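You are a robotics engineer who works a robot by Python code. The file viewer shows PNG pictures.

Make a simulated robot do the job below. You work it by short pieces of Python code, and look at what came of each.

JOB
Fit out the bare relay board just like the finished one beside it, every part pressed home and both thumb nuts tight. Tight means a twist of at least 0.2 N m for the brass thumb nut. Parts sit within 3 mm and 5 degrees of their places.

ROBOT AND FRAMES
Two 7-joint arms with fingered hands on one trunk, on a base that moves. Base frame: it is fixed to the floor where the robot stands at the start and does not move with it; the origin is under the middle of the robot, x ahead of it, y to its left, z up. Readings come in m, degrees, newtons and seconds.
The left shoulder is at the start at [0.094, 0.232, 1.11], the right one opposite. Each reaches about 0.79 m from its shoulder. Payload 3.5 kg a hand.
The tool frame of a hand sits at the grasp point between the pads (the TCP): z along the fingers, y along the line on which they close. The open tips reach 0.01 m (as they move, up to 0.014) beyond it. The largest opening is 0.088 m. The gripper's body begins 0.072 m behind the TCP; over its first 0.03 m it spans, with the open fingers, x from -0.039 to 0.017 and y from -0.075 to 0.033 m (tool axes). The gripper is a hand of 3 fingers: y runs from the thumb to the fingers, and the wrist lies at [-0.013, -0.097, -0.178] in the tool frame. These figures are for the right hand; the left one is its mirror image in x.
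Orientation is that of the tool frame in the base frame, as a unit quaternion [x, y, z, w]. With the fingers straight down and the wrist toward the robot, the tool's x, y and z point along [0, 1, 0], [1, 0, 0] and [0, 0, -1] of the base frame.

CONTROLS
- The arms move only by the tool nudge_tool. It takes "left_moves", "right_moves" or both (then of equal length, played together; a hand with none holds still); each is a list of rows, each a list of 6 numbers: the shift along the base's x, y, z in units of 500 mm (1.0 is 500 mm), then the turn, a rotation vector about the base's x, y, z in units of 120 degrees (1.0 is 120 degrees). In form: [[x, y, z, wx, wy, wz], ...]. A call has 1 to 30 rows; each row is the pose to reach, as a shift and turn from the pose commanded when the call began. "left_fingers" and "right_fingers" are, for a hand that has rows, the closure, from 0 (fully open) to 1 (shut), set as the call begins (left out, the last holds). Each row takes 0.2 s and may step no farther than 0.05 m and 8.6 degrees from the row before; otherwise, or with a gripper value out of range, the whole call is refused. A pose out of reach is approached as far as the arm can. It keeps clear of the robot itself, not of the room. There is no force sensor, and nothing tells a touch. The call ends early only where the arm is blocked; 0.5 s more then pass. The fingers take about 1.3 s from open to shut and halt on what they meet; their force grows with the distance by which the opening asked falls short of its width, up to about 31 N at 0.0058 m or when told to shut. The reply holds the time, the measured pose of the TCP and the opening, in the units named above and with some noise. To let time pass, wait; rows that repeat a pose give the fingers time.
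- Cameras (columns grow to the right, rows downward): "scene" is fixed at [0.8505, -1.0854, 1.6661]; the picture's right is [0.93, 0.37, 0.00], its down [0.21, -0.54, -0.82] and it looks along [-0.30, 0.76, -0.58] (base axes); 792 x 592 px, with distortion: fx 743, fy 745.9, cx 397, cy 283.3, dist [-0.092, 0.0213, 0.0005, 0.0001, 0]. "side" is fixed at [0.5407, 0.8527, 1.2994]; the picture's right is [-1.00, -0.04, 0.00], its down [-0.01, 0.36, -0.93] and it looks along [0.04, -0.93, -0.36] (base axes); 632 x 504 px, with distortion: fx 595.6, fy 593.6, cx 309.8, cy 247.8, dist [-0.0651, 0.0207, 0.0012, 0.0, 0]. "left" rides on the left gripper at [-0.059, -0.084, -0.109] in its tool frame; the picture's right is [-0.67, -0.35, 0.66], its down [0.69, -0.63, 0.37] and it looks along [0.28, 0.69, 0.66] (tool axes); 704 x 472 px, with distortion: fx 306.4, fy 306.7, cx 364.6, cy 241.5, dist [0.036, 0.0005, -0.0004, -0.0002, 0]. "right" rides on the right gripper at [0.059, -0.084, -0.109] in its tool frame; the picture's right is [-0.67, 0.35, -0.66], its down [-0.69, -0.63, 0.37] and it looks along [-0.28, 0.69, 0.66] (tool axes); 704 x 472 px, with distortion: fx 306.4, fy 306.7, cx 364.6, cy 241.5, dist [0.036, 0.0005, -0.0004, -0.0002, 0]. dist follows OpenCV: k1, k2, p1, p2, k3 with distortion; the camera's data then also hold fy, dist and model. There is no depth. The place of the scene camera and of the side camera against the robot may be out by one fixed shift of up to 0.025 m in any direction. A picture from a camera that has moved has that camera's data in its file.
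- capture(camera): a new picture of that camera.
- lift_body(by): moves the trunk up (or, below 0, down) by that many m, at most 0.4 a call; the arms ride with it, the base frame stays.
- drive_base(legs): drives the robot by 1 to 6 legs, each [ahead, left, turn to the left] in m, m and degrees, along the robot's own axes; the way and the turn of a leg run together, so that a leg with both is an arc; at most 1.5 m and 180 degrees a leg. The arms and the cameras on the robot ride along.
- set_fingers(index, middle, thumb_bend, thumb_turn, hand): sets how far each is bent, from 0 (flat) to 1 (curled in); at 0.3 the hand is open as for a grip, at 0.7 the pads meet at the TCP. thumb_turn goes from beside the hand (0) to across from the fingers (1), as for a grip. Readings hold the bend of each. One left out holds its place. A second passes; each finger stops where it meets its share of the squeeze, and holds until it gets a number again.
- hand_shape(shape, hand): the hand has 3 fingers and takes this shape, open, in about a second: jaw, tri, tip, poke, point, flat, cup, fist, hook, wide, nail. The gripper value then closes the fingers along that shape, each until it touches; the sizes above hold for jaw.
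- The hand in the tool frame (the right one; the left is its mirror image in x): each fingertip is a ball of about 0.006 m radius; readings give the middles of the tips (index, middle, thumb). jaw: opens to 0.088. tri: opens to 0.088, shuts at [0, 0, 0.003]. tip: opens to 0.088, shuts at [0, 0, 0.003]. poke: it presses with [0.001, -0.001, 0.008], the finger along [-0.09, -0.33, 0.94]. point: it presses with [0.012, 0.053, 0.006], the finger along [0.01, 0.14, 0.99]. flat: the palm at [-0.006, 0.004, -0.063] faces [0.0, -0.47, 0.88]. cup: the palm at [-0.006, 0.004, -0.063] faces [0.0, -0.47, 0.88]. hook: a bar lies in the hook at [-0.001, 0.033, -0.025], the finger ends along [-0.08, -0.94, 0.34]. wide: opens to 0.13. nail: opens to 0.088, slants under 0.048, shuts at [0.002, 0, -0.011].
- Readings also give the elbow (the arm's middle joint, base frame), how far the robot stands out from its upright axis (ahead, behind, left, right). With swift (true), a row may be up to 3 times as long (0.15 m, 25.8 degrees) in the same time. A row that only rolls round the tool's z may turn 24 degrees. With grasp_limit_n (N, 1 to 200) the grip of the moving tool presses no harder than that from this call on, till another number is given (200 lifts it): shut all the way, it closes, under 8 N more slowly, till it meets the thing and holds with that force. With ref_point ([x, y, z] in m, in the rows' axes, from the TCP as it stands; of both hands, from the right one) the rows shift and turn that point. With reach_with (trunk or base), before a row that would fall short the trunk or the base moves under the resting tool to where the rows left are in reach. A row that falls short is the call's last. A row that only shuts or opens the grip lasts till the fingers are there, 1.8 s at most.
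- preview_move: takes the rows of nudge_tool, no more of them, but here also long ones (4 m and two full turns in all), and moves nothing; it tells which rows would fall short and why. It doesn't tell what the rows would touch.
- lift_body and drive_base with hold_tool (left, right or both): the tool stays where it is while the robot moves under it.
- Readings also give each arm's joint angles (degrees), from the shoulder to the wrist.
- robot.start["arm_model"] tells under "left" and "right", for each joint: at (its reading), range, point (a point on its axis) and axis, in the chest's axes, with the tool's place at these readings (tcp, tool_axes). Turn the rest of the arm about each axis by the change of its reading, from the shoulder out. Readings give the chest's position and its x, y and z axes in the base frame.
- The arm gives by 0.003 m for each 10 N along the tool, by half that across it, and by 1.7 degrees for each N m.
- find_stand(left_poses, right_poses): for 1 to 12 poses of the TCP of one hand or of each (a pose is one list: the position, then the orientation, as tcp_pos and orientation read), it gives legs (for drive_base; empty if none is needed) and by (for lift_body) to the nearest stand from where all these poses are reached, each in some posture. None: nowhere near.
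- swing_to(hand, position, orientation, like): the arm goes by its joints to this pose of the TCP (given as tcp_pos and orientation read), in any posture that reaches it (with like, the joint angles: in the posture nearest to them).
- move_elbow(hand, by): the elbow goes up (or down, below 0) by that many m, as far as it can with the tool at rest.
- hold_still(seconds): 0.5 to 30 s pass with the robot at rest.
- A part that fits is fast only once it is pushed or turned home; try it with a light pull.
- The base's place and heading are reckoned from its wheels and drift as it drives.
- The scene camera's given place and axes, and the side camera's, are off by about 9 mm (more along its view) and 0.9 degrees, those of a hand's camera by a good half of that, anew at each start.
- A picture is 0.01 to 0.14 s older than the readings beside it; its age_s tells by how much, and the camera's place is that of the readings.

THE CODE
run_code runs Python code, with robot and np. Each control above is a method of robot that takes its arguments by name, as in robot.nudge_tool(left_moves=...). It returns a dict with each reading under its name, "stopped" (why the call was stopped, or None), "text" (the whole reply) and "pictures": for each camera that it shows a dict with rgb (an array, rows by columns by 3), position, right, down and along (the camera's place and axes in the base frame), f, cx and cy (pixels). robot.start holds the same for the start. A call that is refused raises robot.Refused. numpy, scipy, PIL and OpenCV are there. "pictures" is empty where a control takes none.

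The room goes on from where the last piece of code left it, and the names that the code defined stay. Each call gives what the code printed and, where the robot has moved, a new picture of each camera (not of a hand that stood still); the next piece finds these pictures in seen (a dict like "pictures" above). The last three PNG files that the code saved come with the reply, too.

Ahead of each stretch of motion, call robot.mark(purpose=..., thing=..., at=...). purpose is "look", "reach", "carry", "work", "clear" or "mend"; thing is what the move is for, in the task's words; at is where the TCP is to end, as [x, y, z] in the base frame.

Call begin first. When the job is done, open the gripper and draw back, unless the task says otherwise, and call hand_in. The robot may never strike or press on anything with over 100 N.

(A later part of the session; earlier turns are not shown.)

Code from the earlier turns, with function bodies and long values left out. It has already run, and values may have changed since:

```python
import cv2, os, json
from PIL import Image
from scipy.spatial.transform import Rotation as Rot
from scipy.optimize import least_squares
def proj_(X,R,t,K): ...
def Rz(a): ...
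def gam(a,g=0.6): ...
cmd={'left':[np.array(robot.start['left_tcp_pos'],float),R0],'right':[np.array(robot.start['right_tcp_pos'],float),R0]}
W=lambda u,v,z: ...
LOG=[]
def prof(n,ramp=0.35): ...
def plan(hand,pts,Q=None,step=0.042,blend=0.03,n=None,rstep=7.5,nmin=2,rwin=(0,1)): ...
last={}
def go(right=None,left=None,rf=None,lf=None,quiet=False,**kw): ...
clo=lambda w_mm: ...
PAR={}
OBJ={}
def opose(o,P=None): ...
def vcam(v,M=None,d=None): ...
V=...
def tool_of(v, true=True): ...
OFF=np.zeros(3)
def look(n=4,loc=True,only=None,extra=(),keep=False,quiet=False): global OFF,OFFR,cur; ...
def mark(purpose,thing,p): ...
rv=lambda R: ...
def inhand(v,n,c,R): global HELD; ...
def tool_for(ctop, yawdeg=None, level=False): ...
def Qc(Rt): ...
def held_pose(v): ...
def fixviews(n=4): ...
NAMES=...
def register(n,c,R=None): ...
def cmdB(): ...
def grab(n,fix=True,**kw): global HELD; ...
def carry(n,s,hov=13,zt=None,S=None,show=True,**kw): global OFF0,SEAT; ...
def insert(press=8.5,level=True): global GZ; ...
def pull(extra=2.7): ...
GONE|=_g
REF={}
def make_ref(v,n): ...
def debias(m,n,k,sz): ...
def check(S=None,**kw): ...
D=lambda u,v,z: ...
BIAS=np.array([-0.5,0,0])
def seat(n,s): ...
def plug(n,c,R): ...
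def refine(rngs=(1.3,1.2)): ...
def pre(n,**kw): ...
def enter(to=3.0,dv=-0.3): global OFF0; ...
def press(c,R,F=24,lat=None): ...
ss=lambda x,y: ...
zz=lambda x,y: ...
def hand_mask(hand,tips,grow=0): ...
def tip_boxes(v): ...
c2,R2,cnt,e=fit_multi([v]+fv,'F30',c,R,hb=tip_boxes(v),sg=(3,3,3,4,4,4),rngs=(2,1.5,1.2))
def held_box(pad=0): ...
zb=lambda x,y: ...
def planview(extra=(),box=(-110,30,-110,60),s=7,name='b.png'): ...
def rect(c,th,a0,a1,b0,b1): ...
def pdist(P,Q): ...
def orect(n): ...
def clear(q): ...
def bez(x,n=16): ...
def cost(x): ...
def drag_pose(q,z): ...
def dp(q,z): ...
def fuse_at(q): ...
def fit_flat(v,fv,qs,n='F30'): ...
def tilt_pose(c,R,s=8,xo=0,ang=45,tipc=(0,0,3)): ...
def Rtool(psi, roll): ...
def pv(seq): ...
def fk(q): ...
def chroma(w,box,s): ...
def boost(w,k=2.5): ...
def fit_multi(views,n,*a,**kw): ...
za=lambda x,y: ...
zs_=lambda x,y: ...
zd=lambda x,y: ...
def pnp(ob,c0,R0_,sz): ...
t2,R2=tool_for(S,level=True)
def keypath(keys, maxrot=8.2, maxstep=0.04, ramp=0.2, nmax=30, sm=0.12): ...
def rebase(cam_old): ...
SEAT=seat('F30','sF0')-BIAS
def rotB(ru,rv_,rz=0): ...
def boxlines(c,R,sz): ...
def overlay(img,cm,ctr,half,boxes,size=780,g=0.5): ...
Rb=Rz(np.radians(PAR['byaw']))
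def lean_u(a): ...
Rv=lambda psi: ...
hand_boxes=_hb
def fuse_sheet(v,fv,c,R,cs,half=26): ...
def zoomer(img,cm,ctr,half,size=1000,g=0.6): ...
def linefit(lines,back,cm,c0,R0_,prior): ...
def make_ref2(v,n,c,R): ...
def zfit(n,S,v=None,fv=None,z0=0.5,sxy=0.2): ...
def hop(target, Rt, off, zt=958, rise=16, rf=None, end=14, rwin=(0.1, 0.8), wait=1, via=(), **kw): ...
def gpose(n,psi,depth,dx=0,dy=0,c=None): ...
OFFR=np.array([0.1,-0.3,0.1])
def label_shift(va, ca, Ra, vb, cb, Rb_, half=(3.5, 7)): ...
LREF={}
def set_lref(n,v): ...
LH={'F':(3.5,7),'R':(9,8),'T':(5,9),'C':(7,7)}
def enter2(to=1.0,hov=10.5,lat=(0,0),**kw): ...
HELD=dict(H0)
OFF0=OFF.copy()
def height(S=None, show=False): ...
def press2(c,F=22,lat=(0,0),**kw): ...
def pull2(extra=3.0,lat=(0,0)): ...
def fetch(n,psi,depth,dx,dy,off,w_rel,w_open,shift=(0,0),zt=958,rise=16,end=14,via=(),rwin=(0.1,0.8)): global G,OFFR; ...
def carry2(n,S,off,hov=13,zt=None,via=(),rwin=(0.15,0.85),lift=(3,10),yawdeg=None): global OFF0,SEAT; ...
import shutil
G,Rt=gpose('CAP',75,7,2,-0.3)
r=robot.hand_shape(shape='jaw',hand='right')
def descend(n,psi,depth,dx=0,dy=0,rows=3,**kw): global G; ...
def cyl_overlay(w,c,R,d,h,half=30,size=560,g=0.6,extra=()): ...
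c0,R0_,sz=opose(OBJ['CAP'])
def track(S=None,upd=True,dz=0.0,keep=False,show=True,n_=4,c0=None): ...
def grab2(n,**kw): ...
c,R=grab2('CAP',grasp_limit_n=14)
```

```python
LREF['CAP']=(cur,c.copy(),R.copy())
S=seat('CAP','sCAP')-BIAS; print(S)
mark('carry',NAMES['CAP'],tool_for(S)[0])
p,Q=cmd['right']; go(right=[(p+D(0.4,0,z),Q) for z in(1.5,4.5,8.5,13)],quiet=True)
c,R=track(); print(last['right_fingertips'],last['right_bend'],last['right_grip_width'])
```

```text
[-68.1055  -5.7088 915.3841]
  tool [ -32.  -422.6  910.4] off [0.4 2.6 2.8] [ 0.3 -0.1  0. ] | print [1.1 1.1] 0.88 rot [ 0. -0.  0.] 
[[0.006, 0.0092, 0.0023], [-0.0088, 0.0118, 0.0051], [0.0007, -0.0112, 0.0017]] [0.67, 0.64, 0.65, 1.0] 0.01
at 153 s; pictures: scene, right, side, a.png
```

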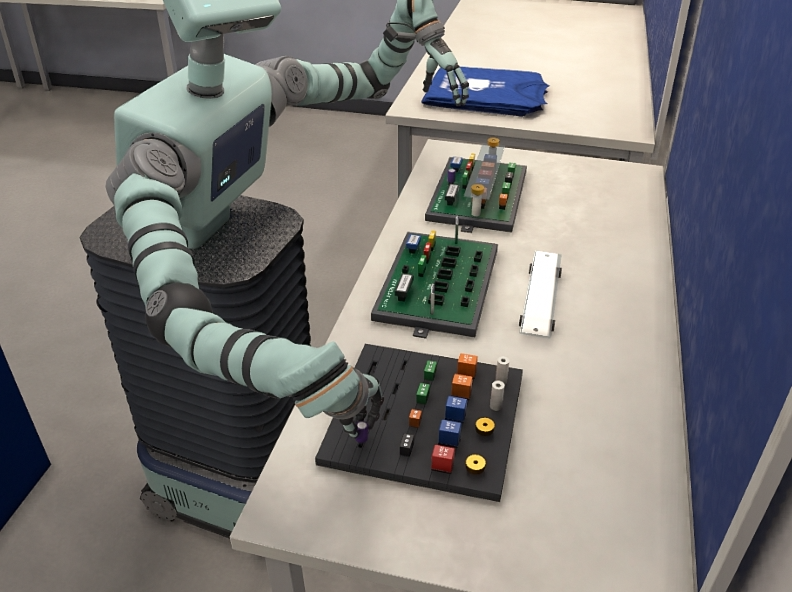

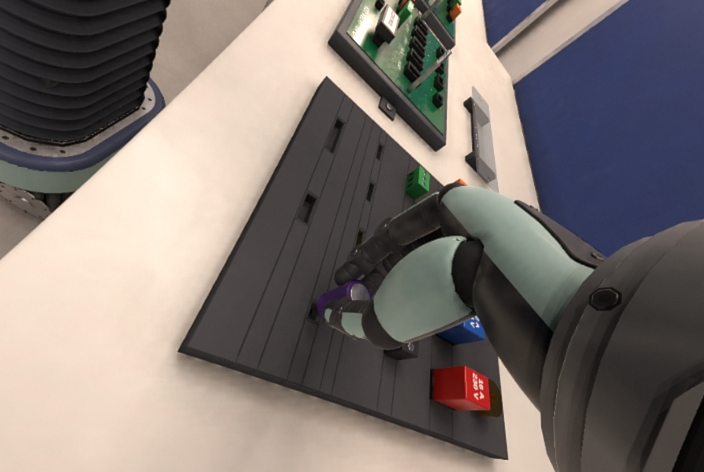

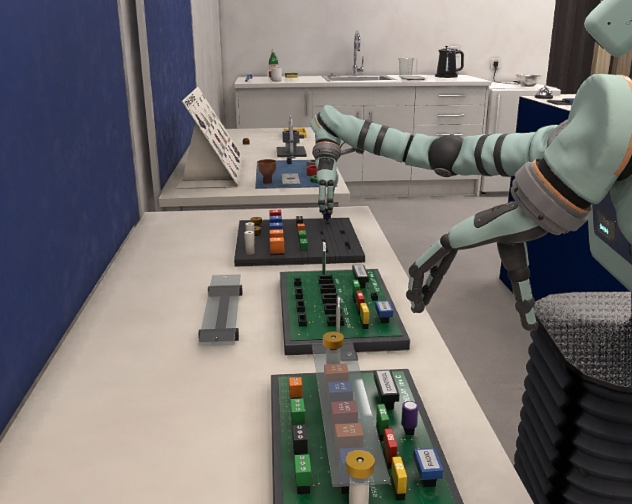

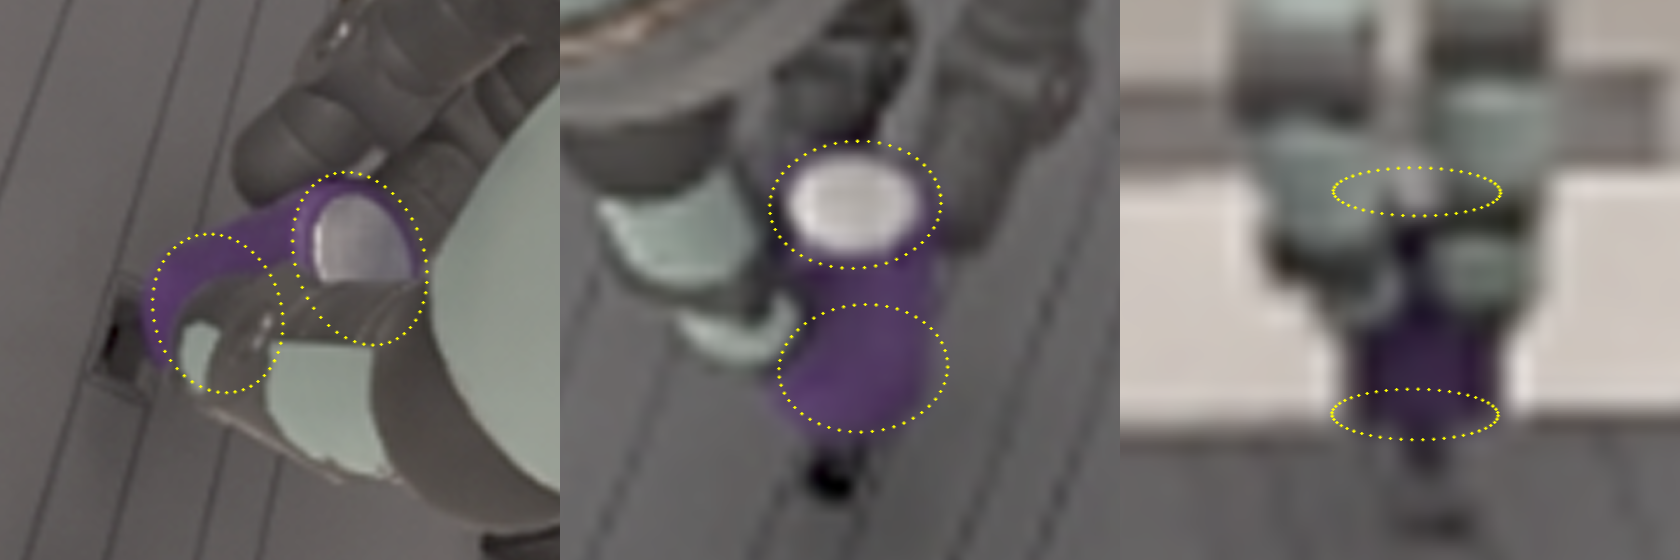

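```python
def purple(img):
    f=img.astype(np.float32); return (f[...,2]-f[...,1])/(f.sum(2)/3+25)
v=look(n=12,extra=[held_box()],quiet=True); fv=fixviews(16)
REF.pop('CAP',None)
c0=c+[0.3,0.3,0]; R0_=Rot.from_rotvec(np.radians([-5,4,0])).as_matrix()
for it in range(2):
    c0,R0_,cnt,e=fit_multi([v]+fv,'CAP',c0,R0_,hb=hand_boxes(v),sg=(1.5,1.5,1,5,5,0.1),rngs=(2.5,1.5,1.2)); print(np.round(c0-c,1),np.round(rv(R0_),1),cnt,e)
ims=[np.vstack([cyl_overlay(w,c0,R0_,17.8,24.9,half=24,size=600,extra=[(c0,R0_,13,0,(255,0,0))]),overlay(np.dstack([np.clip(purple(w['rgb'])*400+40,0,255).astype(np.uint8)]*3),vcam(w),c0-R0_[:,2]*12.45,24,[(c0-R0_[:,2]*24.9,R0_,(5,8,9),(255,0,0))],size=600,g=1)[1]]) for w in [v]+fv]
Image.fromarray(np.hstack(ims)).save('b.png')
```

```text
[0.2 0.7 0.4] [-7.7  4.2 -0.1] {'right': 24, 'scene': 27, 'side': 8} 0.12
[0.1 0.8 0.5] [-8.2  3.8 -0.1] {'right': 23, 'scene': 28, 'side': 9} 0.12
at 153 s; pictures: b.png
```

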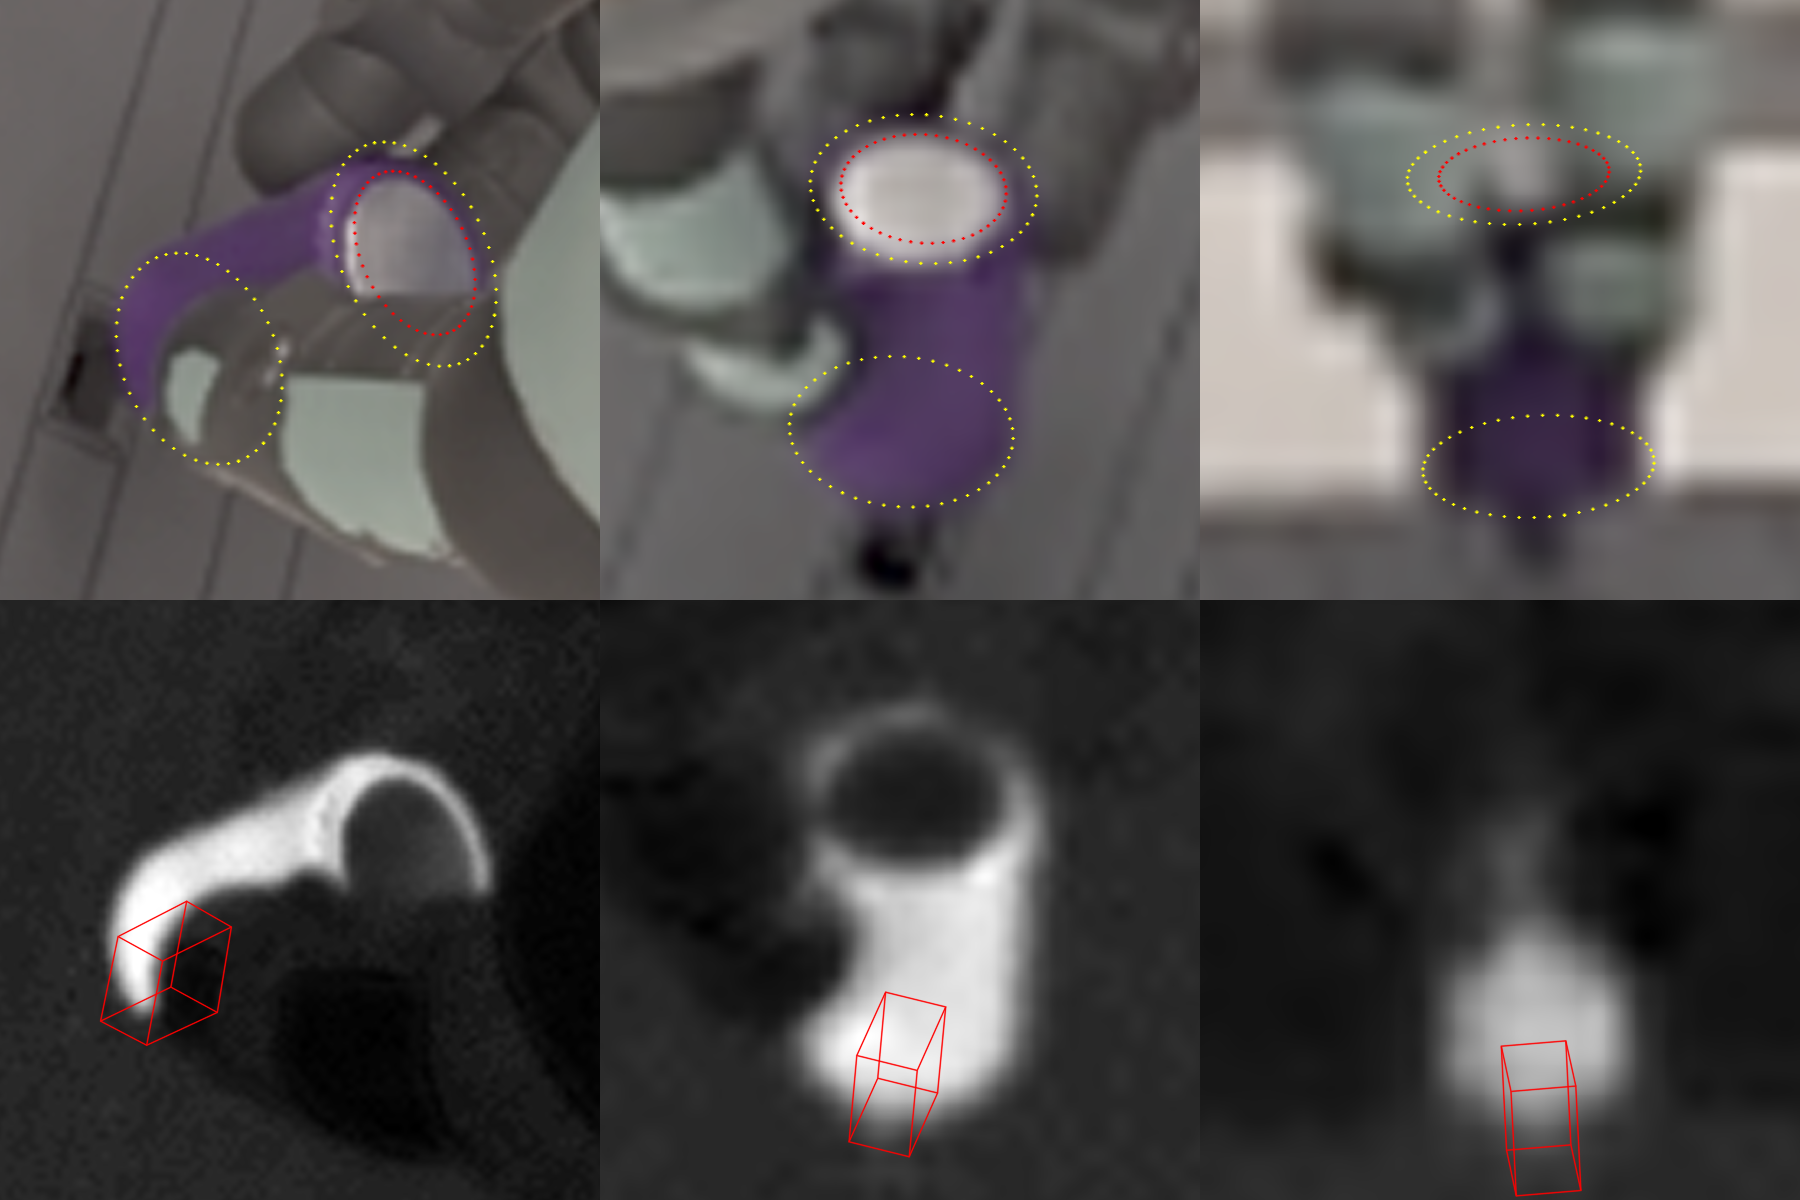

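```python
from scipy.ndimage import map_coordinates
def cyl_sil(c,R,d,h,cp,n=72,rr=0.8):
    # outline of a cylinder with rounded rims as seen from cp: points and outward directions
    a=np.linspace(0,2*np.pi,n,endpoint=False); e=np.c_[np.cos(a),np.sin(a),0*a]@R.T; z=R[:,2]; out=[]
    for zc,sg_ in((-rr,1),(-h+rr,-1)):
        P=c+z*zc+e*(d/2-rr); w=cp-P; w/=np.linalg.norm(w,axis=1)[:,None]
        N=e*(w@z)[:,None]-z*(w*e).sum(1)[:,None]; N/=np.linalg.norm(N,axis=1)[:,None]; N*=np.sign((N*e).sum(1))[:,None]
        k=(N@z)*sg_>0.02; out+=[(P[k]+rr*N[k],N[k])]
    w=cp-(c-z*h/2); s=np.cross(z,w); s/=np.linalg.norm(s)
    for sg_ in(1,-1):
        zz=np.linspace(-rr-1,-h+rr+1,int(h/1.2)); out+=[(c+np.outer(zz,z)+sg_*s*d/2,np.tile(sg_*s,(len(zz),1)))]
    return np.vstack([o[0] for o in out]),np.vstack([o[1] for o in out])
def edge_pts(score,cm,P,N,rng,thr):
    uv=proj_(P,*cm); nn=proj_(P+N*0.5,*cm)-uv; sc=np.linalg.norm(nn,axis=1)/0.5; nn/=np.linalg.norm(nn,axis=1)[:,None]
    ts=np.arange(-rng-1.5,rng+1.51,0.1); X=uv[:,None]+nn[:,None]*ts[None,:,None]; pr=map_coordinates(score,[X[...,1],X[...,0]],order=3,mode='nearest')
    g=-(pr[:,14:]-pr[:,:-14]); tt=ts[7:-7]; g[:,np.abs(tt)>rng]=-9; i=g.argmax(1); ok=(g.max(1)>thr)&(np.abs(tt[i])<rng-0.05)
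    return uv+nn*tt[i][:,None],nn,ok,sc
def fit_cyl(views,scoref,c,R,d,h,sg=(1.5,1.5,1,5,5),thr=0.08,rr=0.8,maskf=None,rngs=(3,2,1.5),extra=None,wt=(1,1,1)):
    x=np.zeros(5); sg=np.array(sg,float); ps=lambda x:(c+x[:3],Rot.from_rotvec(np.radians([x[3],x[4],0])).as_matrix()@R); S=[scoref(w) for w in views]
    for rng in rngs:
        ms=[]; c1,R1=ps(x)
        for w,s,k in zip(views,S,wt):
            cm=vcam(w); P,N=cyl_sil(c1,R1,d,h,cm[1],rr=rr); pt,nn,ok,sc=edge_pts(s,cm,P,N,rng if w['cam']=='right' else max(1.0,rng/2),thr)
            if maskf is not None: ok&=maskf(w,P,pt,nn)
            ms.append(((P[ok]-c1)@R1,pt[ok],nn[ok],cm,k*np.sqrt(np.minimum(1,sc[ok].mean()/1.5 if ok.any() else 1))/0.3))
        def f(x):
            c2,R2=ps(x); return np.concatenate([((proj_(c2+L@R2.T,*cm)-pt)*nn).sum(1)*k for L,pt,nn,cm,k in ms if len(L)]+[x/sg]+([extra(c2,R2)] if extra else []))
        s=least_squares(f,x,loss='cauchy',f_scale=1.5,x_scale=sg); x=s.x
    return (*ps(x),ms)
def show_fit(views,c,R,d,h,ms,half=24,size=600,name='b.png',extra=()):
    ims=[]
    for w,m in zip(views,ms):
        im=cyl_overlay(w,c,R,d,h,half=half,size=size,extra=extra); cm=vcam(w); ctr=c-R[:,2]*h*0.5; q=proj_(ctr,*cm)[0]; hp=int(half*cm[2][0]/((ctr-cm[1])@cm[0][2])); s=size/(2*hp)
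        for p in (m[1]-[int(q[0]-hp),int(q[1]-hp)])*s+(s-1)/2: cv2.circle(im,tuple((p*16).astype(int)),28,(255,0,0),-1,cv2.LINE_AA,4)
        ims.append(im)
    Image.fromarray(np.hstack(ims)).save(name)
pur=lambda w:purple(w['rgb'])
cc,RR=opose(OBJ['CAP'])[:2]
for d_ in(17,17.4,17.8):
    c1,R1,ms=fit_cyl([V[-1],V[-2],V[0]],pur,cc,RR,d_,24.9); print('reference',d_,np.round(c1-cc,2),np.round(rv(R1),1),[len(m[0]) for m in ms],[np.round(np.median(((proj_(c1+m[0]@R1.T,*m[3])-m[1])*m[2]).sum(1)),2) for m in ms])
c1,R1,ms=fit_cyl([v]+fv,pur,c0-[0.2,0.5,0.5],R0_,17.4,24.9); print(np.round(c1-c,1),np.round(rv(R1),1),[len(m[0]) for m in ms])
show_fit([v]+fv,c1,R1,17.4,24.9,ms)
for L in LOG[-2:]: print(L['r']['right_bend'])
```

```text
reference 17 [0.77 1.17 0.63] [-5.   5.1  0. ] [99, 111, 108] [np.float64(-0.4), np.float64(-0.2), np.float64(-0.61)]
reference 17.4 [0.49 0.89 0.5 ] [-3.6  3.3  0. ] [98, 111, 111] [np.float64(-0.26), np.float64(-0.1), np.float64(-0.39)]
reference 17.8 [0.14 0.61 0.43] [-2.3  1.6  0. ] [99, 111, 111] [np.float64(-0.09), np.float64(0.0), np.float64(-0.3)]
[0.7 0.4 0.6] [-7.2  7.4  0.2] [66, 81, 36]
[0.65, 0.64, 0.64, 1.0]
[0.67, 0.64, 0.65, 1.0]
at 153 s; pictures: b.png
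```

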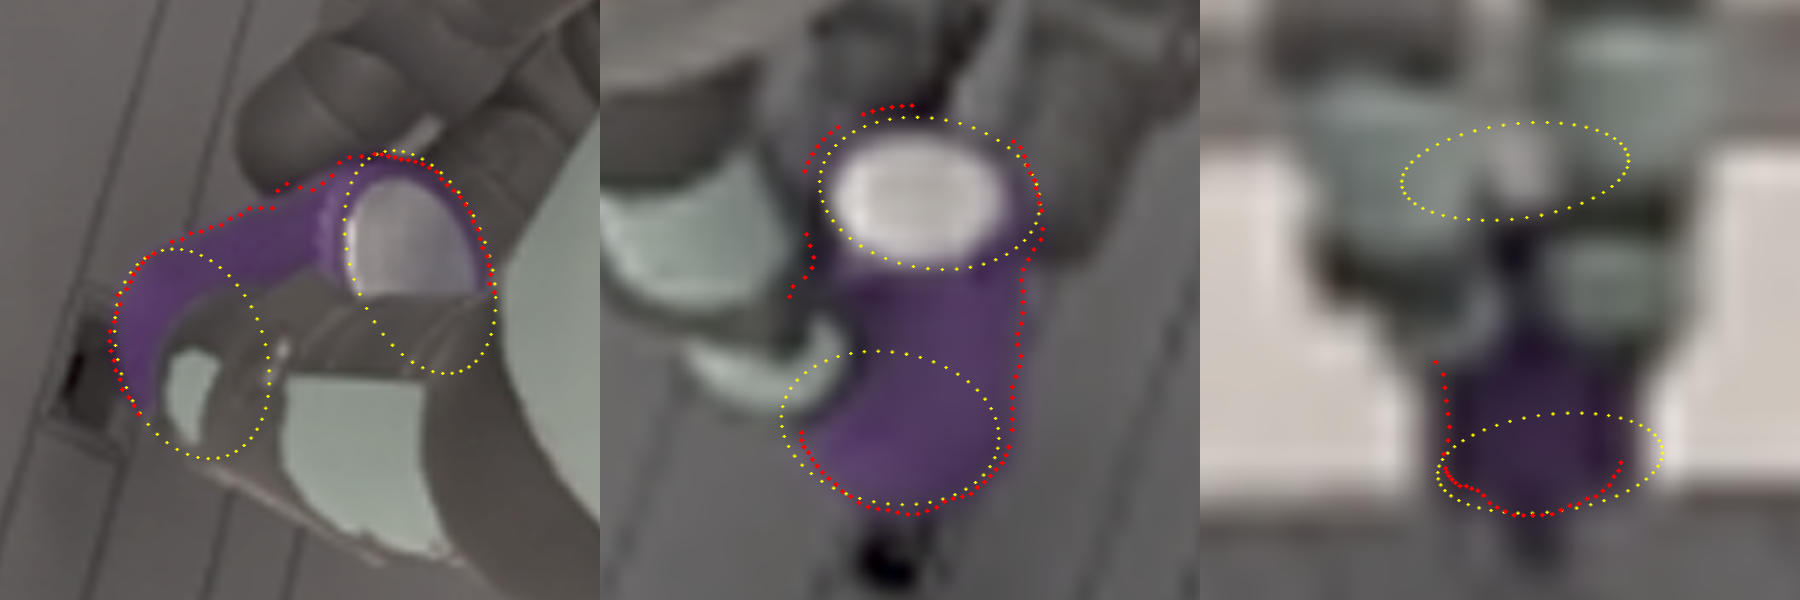

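```python
c=c+[0.1,0,0.2]; R=Rot.from_rotvec(np.radians([-5.3,3.3,0])).as_matrix(); inhand(v,'CAP',c,R); LREF['CAP']=(v,c.copy(),R.copy()); print(np.round(HELD['c'],1))
def carry2(n,S,off,hov=13,zt=None,via=(),rwin=(0.15,0.85),lift=(1.5,4.5,9,16),yawdeg=None,level=False,tr=True):
    global OFF0,SEAT
    SEAT=S; t,Rt=tool_for(S+[0,0,hov],yawdeg,level); mark('carry',NAMES[n],tool_for(S,yawdeg,level)[0]); p=cmdB(); g=t-off
    zt=(950+PAR[OBJ[n]['h']]+11+HELD['c'][2]) if zt is None else zt
    Q0=cmd['right'][1]; pre=[(W(*(p+[0,0,z])),Q0) for z in lift]
    sv=cmd['right']; cmd['right']=[pre[-1][0],Q0]
    ps=plan('right',[W(p[0],p[1],zt)]+[W(*x) for x in via]+[W(g[0],g[1],zt),W(*g)],Qc(Rt),blend=0.035,rwin=rwin); cmd['right']=sv
    go(right=pre+ps[1:],quiet=True)
    if tr: c,R=track(S,keep=True); OFF0=OFF.copy(); return c,R
c,R=carry2('CAP',S,np.array([0.1,2.4,3.0]),lift=(4,),level=True)
print(last['right_fingertips'],last['right_bend'])
v=cur; fv=fixviews(16); cs=np.array([PAR['sCAP.u'],PAR['sCAP.v'],PAR['zs']])
ims=[np.vstack(overlay(w['rgb'],vcam(w),c-[0,0,22],24,[(c-R[:,2]*24.9,R,(5,8,9),(255,0,0)),(cs,Rb,(9.9,12.8,9),(0,255,255))],size=600,g=0.6)) for w in [v]+fv]
Image.fromarray(np.hstack(ims)).save('b.png')
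```

```text
[-3.7  1.5 -3.8]
  tool [-72.   -6.9 924.6] off [-0.1  1.4  3.2] [ 0.  -0.1  0.2] | print [2.2 0.3] 0.72 rot [-0.2 -0.   0.3] | to seat [ 2.  -0.7 13.2]
[[0.0045, 0.0072, 0.0024], [-0.0102, 0.0126, 0.0028], [0.0007, -0.0112, 0.0017]] [0.7, 0.65, 0.65, 1.0]
at 157 s; pictures: scene, right, side, a.png, b.png
```

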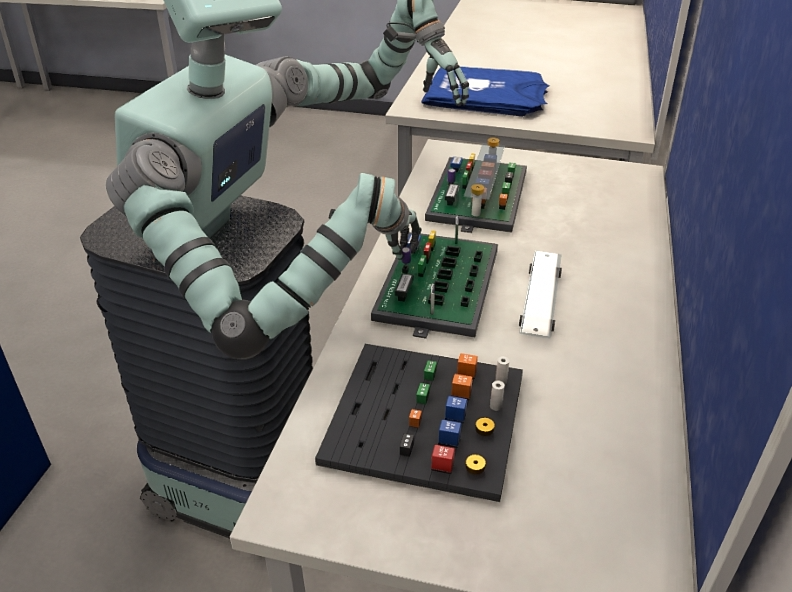

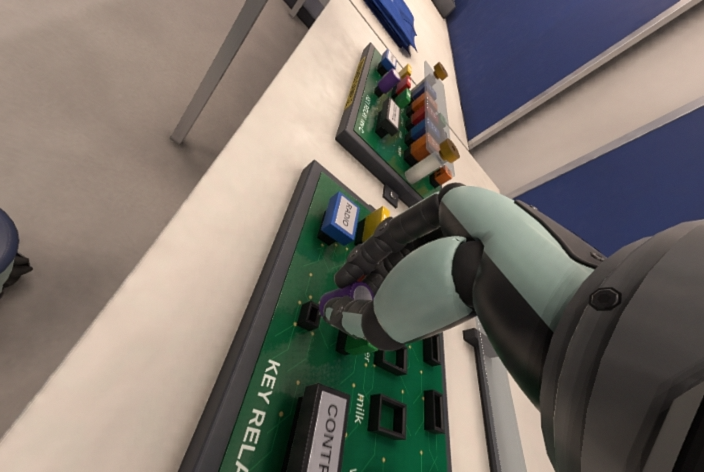

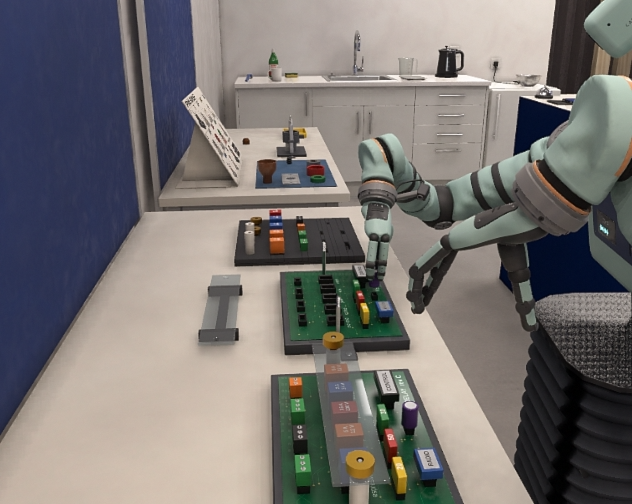

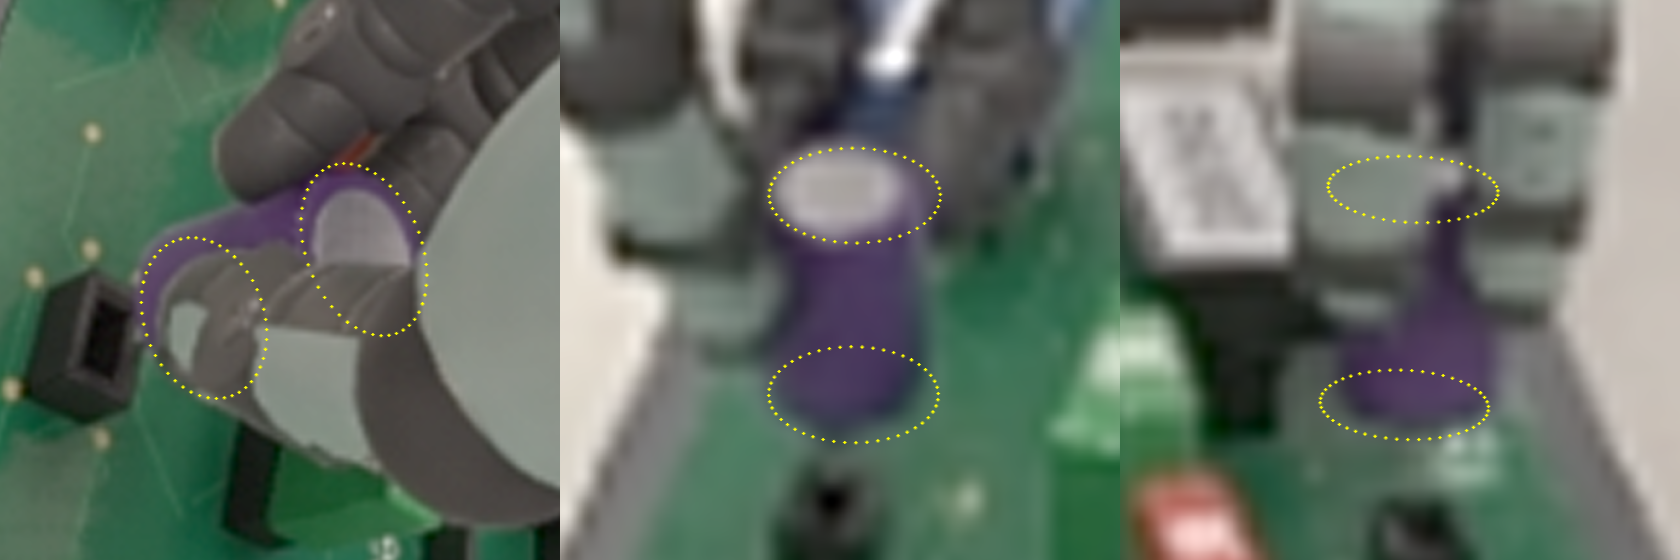

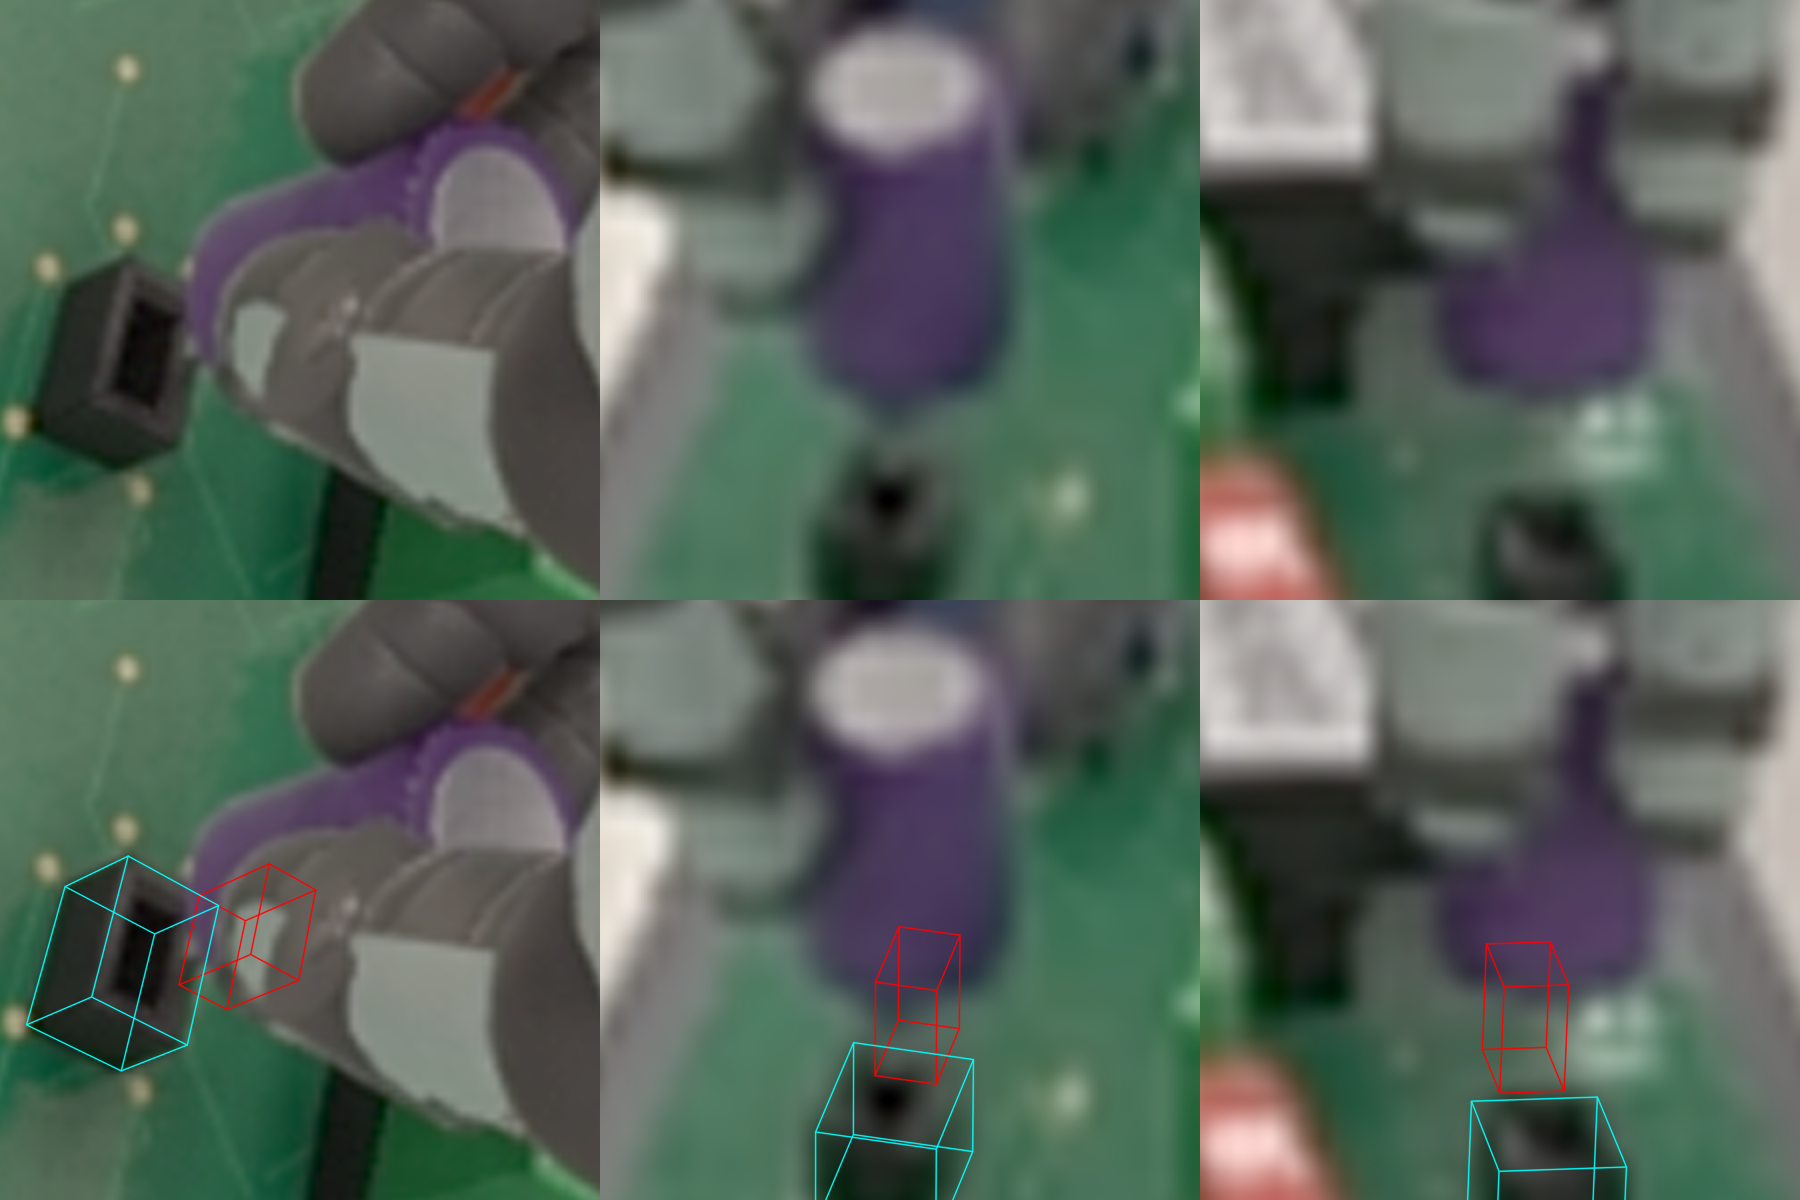

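```python
v=look(n=12,extra=[held_box()],quiet=True); fv=fixviews(24); print(v['r']['time_s'] if 'r' in v else '', np.round(v['t'],1))
r=robot.capture(camera='right'); print(r['time_s'],r.get('right_fingertips'),r.get('right_bend'))
def hmask(w,P,pt,nn):
    # keep outline points that have board green just outside, or the far rim
    f=w['rgb'].astype(np.float32); X=pt+nn*(2.5 if w['cam']=='right' else 1.8)
    g=map_coordinates((f[...,1]-0.5*(f[...,0]+f[...,2]))/(f.sum(2)/3+25),[X[:,1],X[:,0]],order=1); return (g>0.06)|(P[:,2]>P[:,2].max()-2)
c0=c+[-1,0.3,0.3]
for d_ in(17.4,18.0):
  for mk in(None,hmask):
    c1,R1,ms=fit_cyl([v]+fv,pur,c0,np.eye(3),d_,24.9,maskf=mk); print(d_,np.round(c1-SEAT,1),np.round(rv(R1),1),[len(m[0]) for m in ms],'tip',np.round(plug('CAP',c1,R1)[:2]-SEAT[:2],1))
c2,R2,cnt,e=fit_multi([v]+fv,'CAP',c0,np.eye(3),hb=hand_boxes(v),sg=(1.5,1.5,1,5,5,0.1),rngs=(2.5,1.5,1.2)); print(np.round(c2-SEAT,1),np.round(rv(R2),1),cnt,e,'tip',np.round(plug('CAP',c2,R2)[:2]-SEAT[:2],1))
show_fit([v]+fv,c1,R1,18,24.9,ms,extra=[(c1,R1,13,0,(0,255,255))])
ims=[overlay(w['rgb'],vcam(w),SEAT-[0,0,18],13,[],size=600,g=0.7)[0] for w in [v]+fv]
Image.fromarray(np.hstack(ims)).save('c.png')
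```

```text
[-72.   -6.9 924.6]
Traceback (most recent call last):
  File "code109", line 2, in <module>
    r=robot.capture(camera='right'); print(r['time_s'],r.get('right_fingertips'),r.get('right_bend'))
                                           ~^^^^^^^^^^
KeyError: 'time_s'
at 157 s; pictures: none, as the robot has not moved
```

```python
def hmask(w,P,pt,nn):
    f=w['rgb'].astype(np.float32); X=pt+nn*(2.5 if w['cam']=='right' else 1.8)
    g=map_coordinates((f[...,1]-0.5*(f[...,0]+f[...,2]))/(f.sum(2)/3+25),[X[:,1],X[:,0]],order=1); return (g>0.06)|(P[:,2]>P[:,2].max()-2)
c0=c+[-1,0.3,0.3]
for d_ in(17.4,18.0):
  for mk in(None,hmask):
    c1,R1,ms=fit_cyl([v]+fv,pur,c0,np.eye(3),d_,24.9,maskf=mk); print(d_,np.round(c1-SEAT,1),np.round(rv(R1),1),[len(m[0]) for m in ms],'tip',np.round(plug('CAP',c1,R1)[:2]-SEAT[:2],1))
c2,R2,cnt,e=fit_multi([v]+fv,'CAP',c0,np.eye(3),hb=hand_boxes(v),sg=(1.5,1.5,1,5,5,0.1),rngs=(2.5,1.5,1.2)); print(np.round(c2-SEAT,1),np.round(rv(R2),1),cnt,e,'tip',np.round(plug('CAP',c2,R2)[:2]-SEAT[:2],1))
show_fit([v]+fv,c1,R1,18,24.9,ms,extra=[(c1,R1,13,0,(0,255,255))])
ims=[overlay(w['rgb'],vcam(w),SEAT-[0,0,18],13,[],size=600,g=0.7)[0] for w in [v]+fv]
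Image.fromarray(np.hstack(ims)).save('c.png')
```

```text
17.4 [ 2.3 -1.2 14.4] [-0.8  8.   0. ] [74, 65, 36] tip [-2.6 -1.6]
17.4 [ 2.5 -1.3 14.4] [-0.2  8.3  0. ] [56, 57, 37] tip [-2.5 -1.4]
18.0 [ 2.2 -1.7 14.6] [0.5 6.9 0. ] [75, 62, 36] tip [-2.1 -1.4]
18.0 [ 2.3 -1.8 14.6] [0.5 7.4 0. ] [57, 59, 36] tip [-2.2 -1.5]
[ 0.9 -0.4 14. ] [-0.3  1.7 -0. ] {'right': 15, 'scene': 25, 'side': 14} 0.14 tip [-0.2 -0.6]
at 157 s; pictures: b.png, c.png
```

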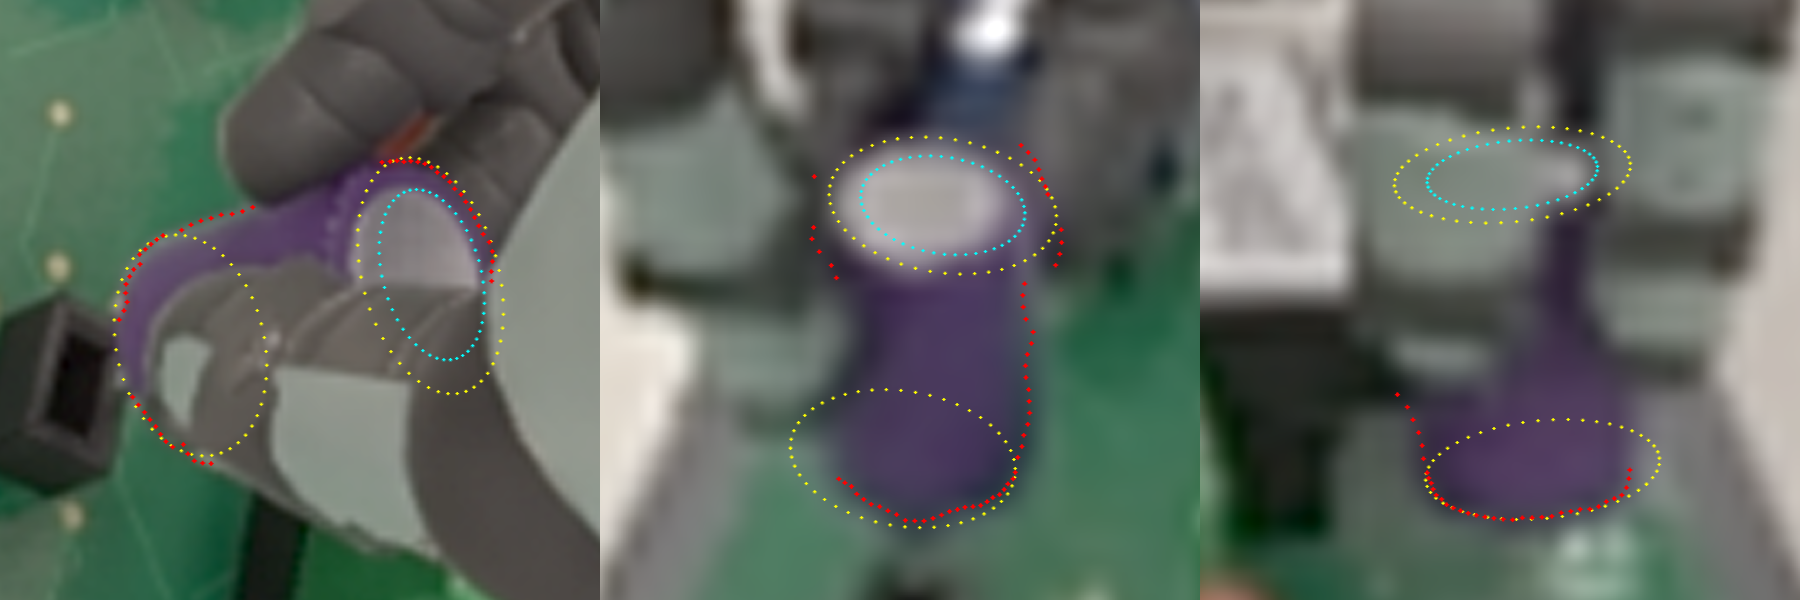

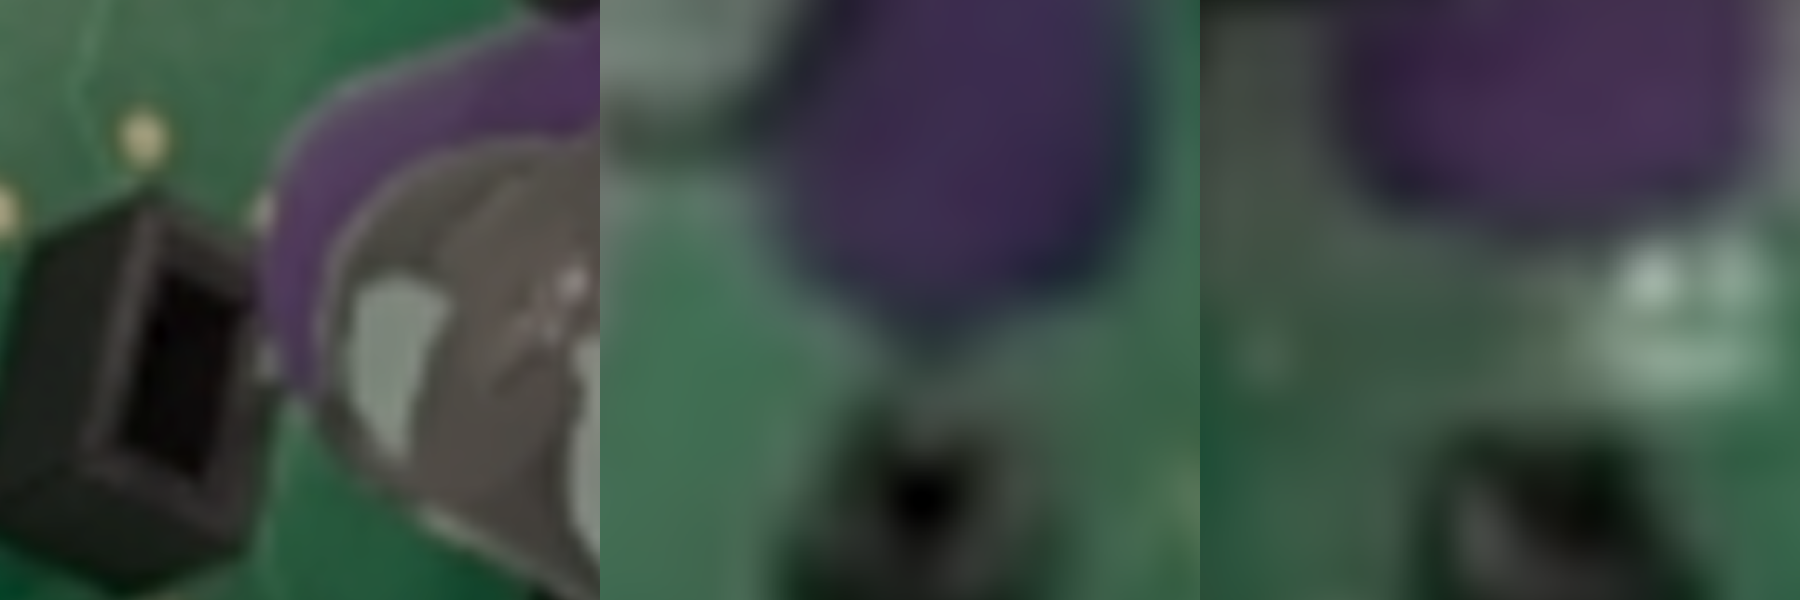

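```python
c=SEAT+[0.8,-0.5,13.8]; R=Rot.from_rotvec(np.radians([-0.3,0.6,0])).as_matrix()
v=look(n=32,extra=[held_box()],quiet=True)
ims=[]
for th in(None,-25,0,25):
    bx=[] if th is None else [(c-R[:,2]*24.9,R@Rz(np.radians(th)),(4.9,7.8,9),(255,0,0))]
    ims.append(overlay(v['rgb'],vcam(v),c-[2,2,33],7,bx,size=480,g=0.55)[1])
ims2=[]
for th in(None,-25,0,25):
    bx=[] if th is None else [(c-R[:,2]*24.9,R@Rz(np.radians(th)),(4.9,7.8,9),(255,0,0))]
    ims2.append(overlay(fv[0]['rgb'],vcam(fv[0]),c-[0,0,30],11,bx,size=480,g=0.55)[1])
Image.fromarray(np.vstack([np.hstack(ims),np.hstack(ims2)])).save('b.png')
```

```text
at 157 s; pictures: b.png
```

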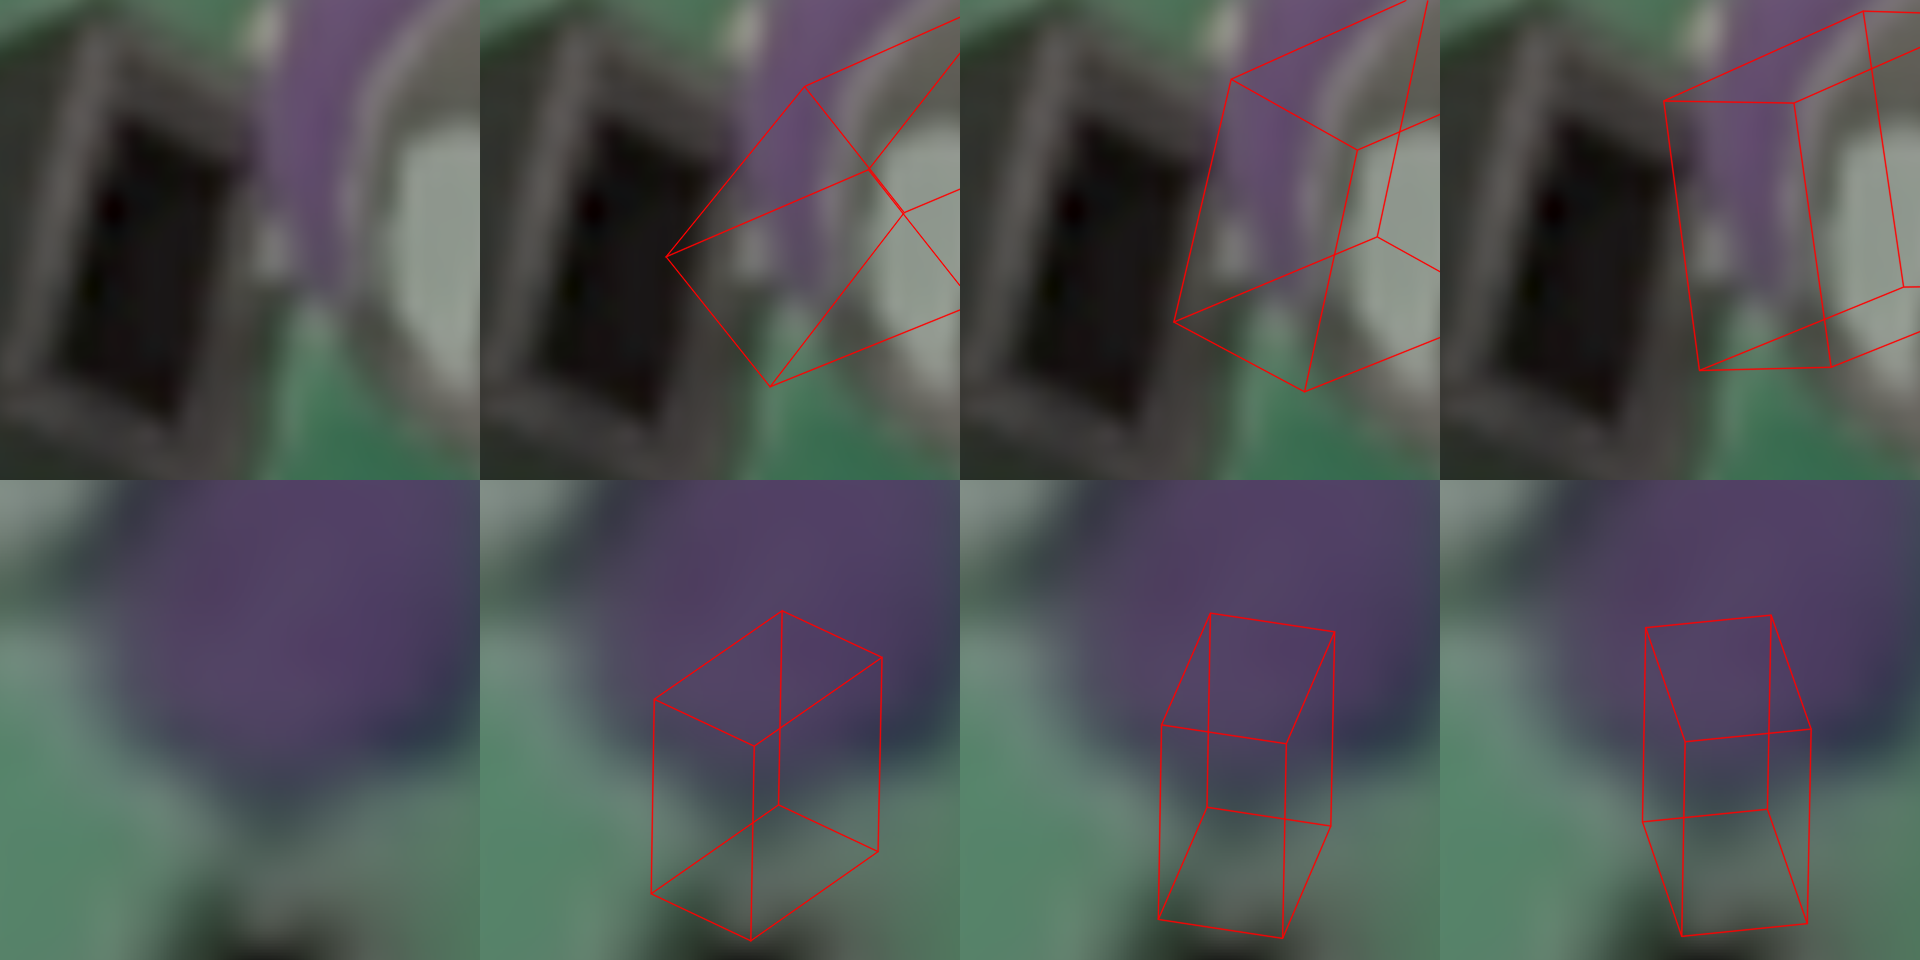

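```python
inhand(v,'CAP',c,R); LREF['CAP']=(v,c.copy(),R.copy()); OFF0=OFF.copy(); print(np.round(HELD['c'],1))
def cap_fit(c,R,sg=(1.5,1.5,1,4,4,0.1)):
    v=look(n=8,extra=[held_box()],quiet=True); fv=fixviews(12)
    for it in range(2): c,R,cnt,e=fit_multi([v]+fv,'CAP',c,R,hb=hand_boxes(v),sg=sg,rngs=(2,1.5,1.2))
    print('  fit',np.round(c-SEAT,1),np.round(rv(R),1),cnt,e,'tip',np.round(plug('CAP',c,R)[:2]-SEAT[:2],1),'push %.0f'%((OFF[2]-OFF0[2])/0.3),last['right_fingertips'],last['right_bend'])
    Image.fromarray(np.hstack([cyl_overlay(w,c,R,17.8,24.9,half=26,size=600,extra=[(c,R,13,0,(0,255,255))]) for w in [v]+fv])).save('b.png'); return c,R
S=SEAT; t,Rt=tool_for(S,level=True); mark('work',NAMES['CAP'],t); g=t-OFF0
go(right=[(W(*(g+[0,0,z])),Qc(Rt)) for z in(11.5,9,6.5,4,2.5)],quiet=True)
c,R=track(SEAT,dz=0.5,upd=False,show=False); c,R=cap_fit(*held_pose(cur))
```

```text
[-4.5  2.3 -4.2]
  tool [-73.1  -6.4 916.1] off [-0.4  1.4  6. ] [-0.1  0.1 -0. ] | print [0.3 0. ] 0.98 rot [-0.1  0.2 -0.1] | to seat [ 0.  -0.1  5.8]
  fit [-0.7 -0.4  6.7] [-0.3  0.5 -0.1] {'right': 13, 'scene': 26, 'side': 12} 0.16 tip [-1.  -0.6] push 9 [[0.0051, 0.0071, 0.0029], [-0.0094, 0.0112, 0.0018], [0.0007, -0.0112, 0.0017]] [0.7, 0.66, 0.65, 1.0]
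at 158 s; pictures: scene, right, side, b.png
```

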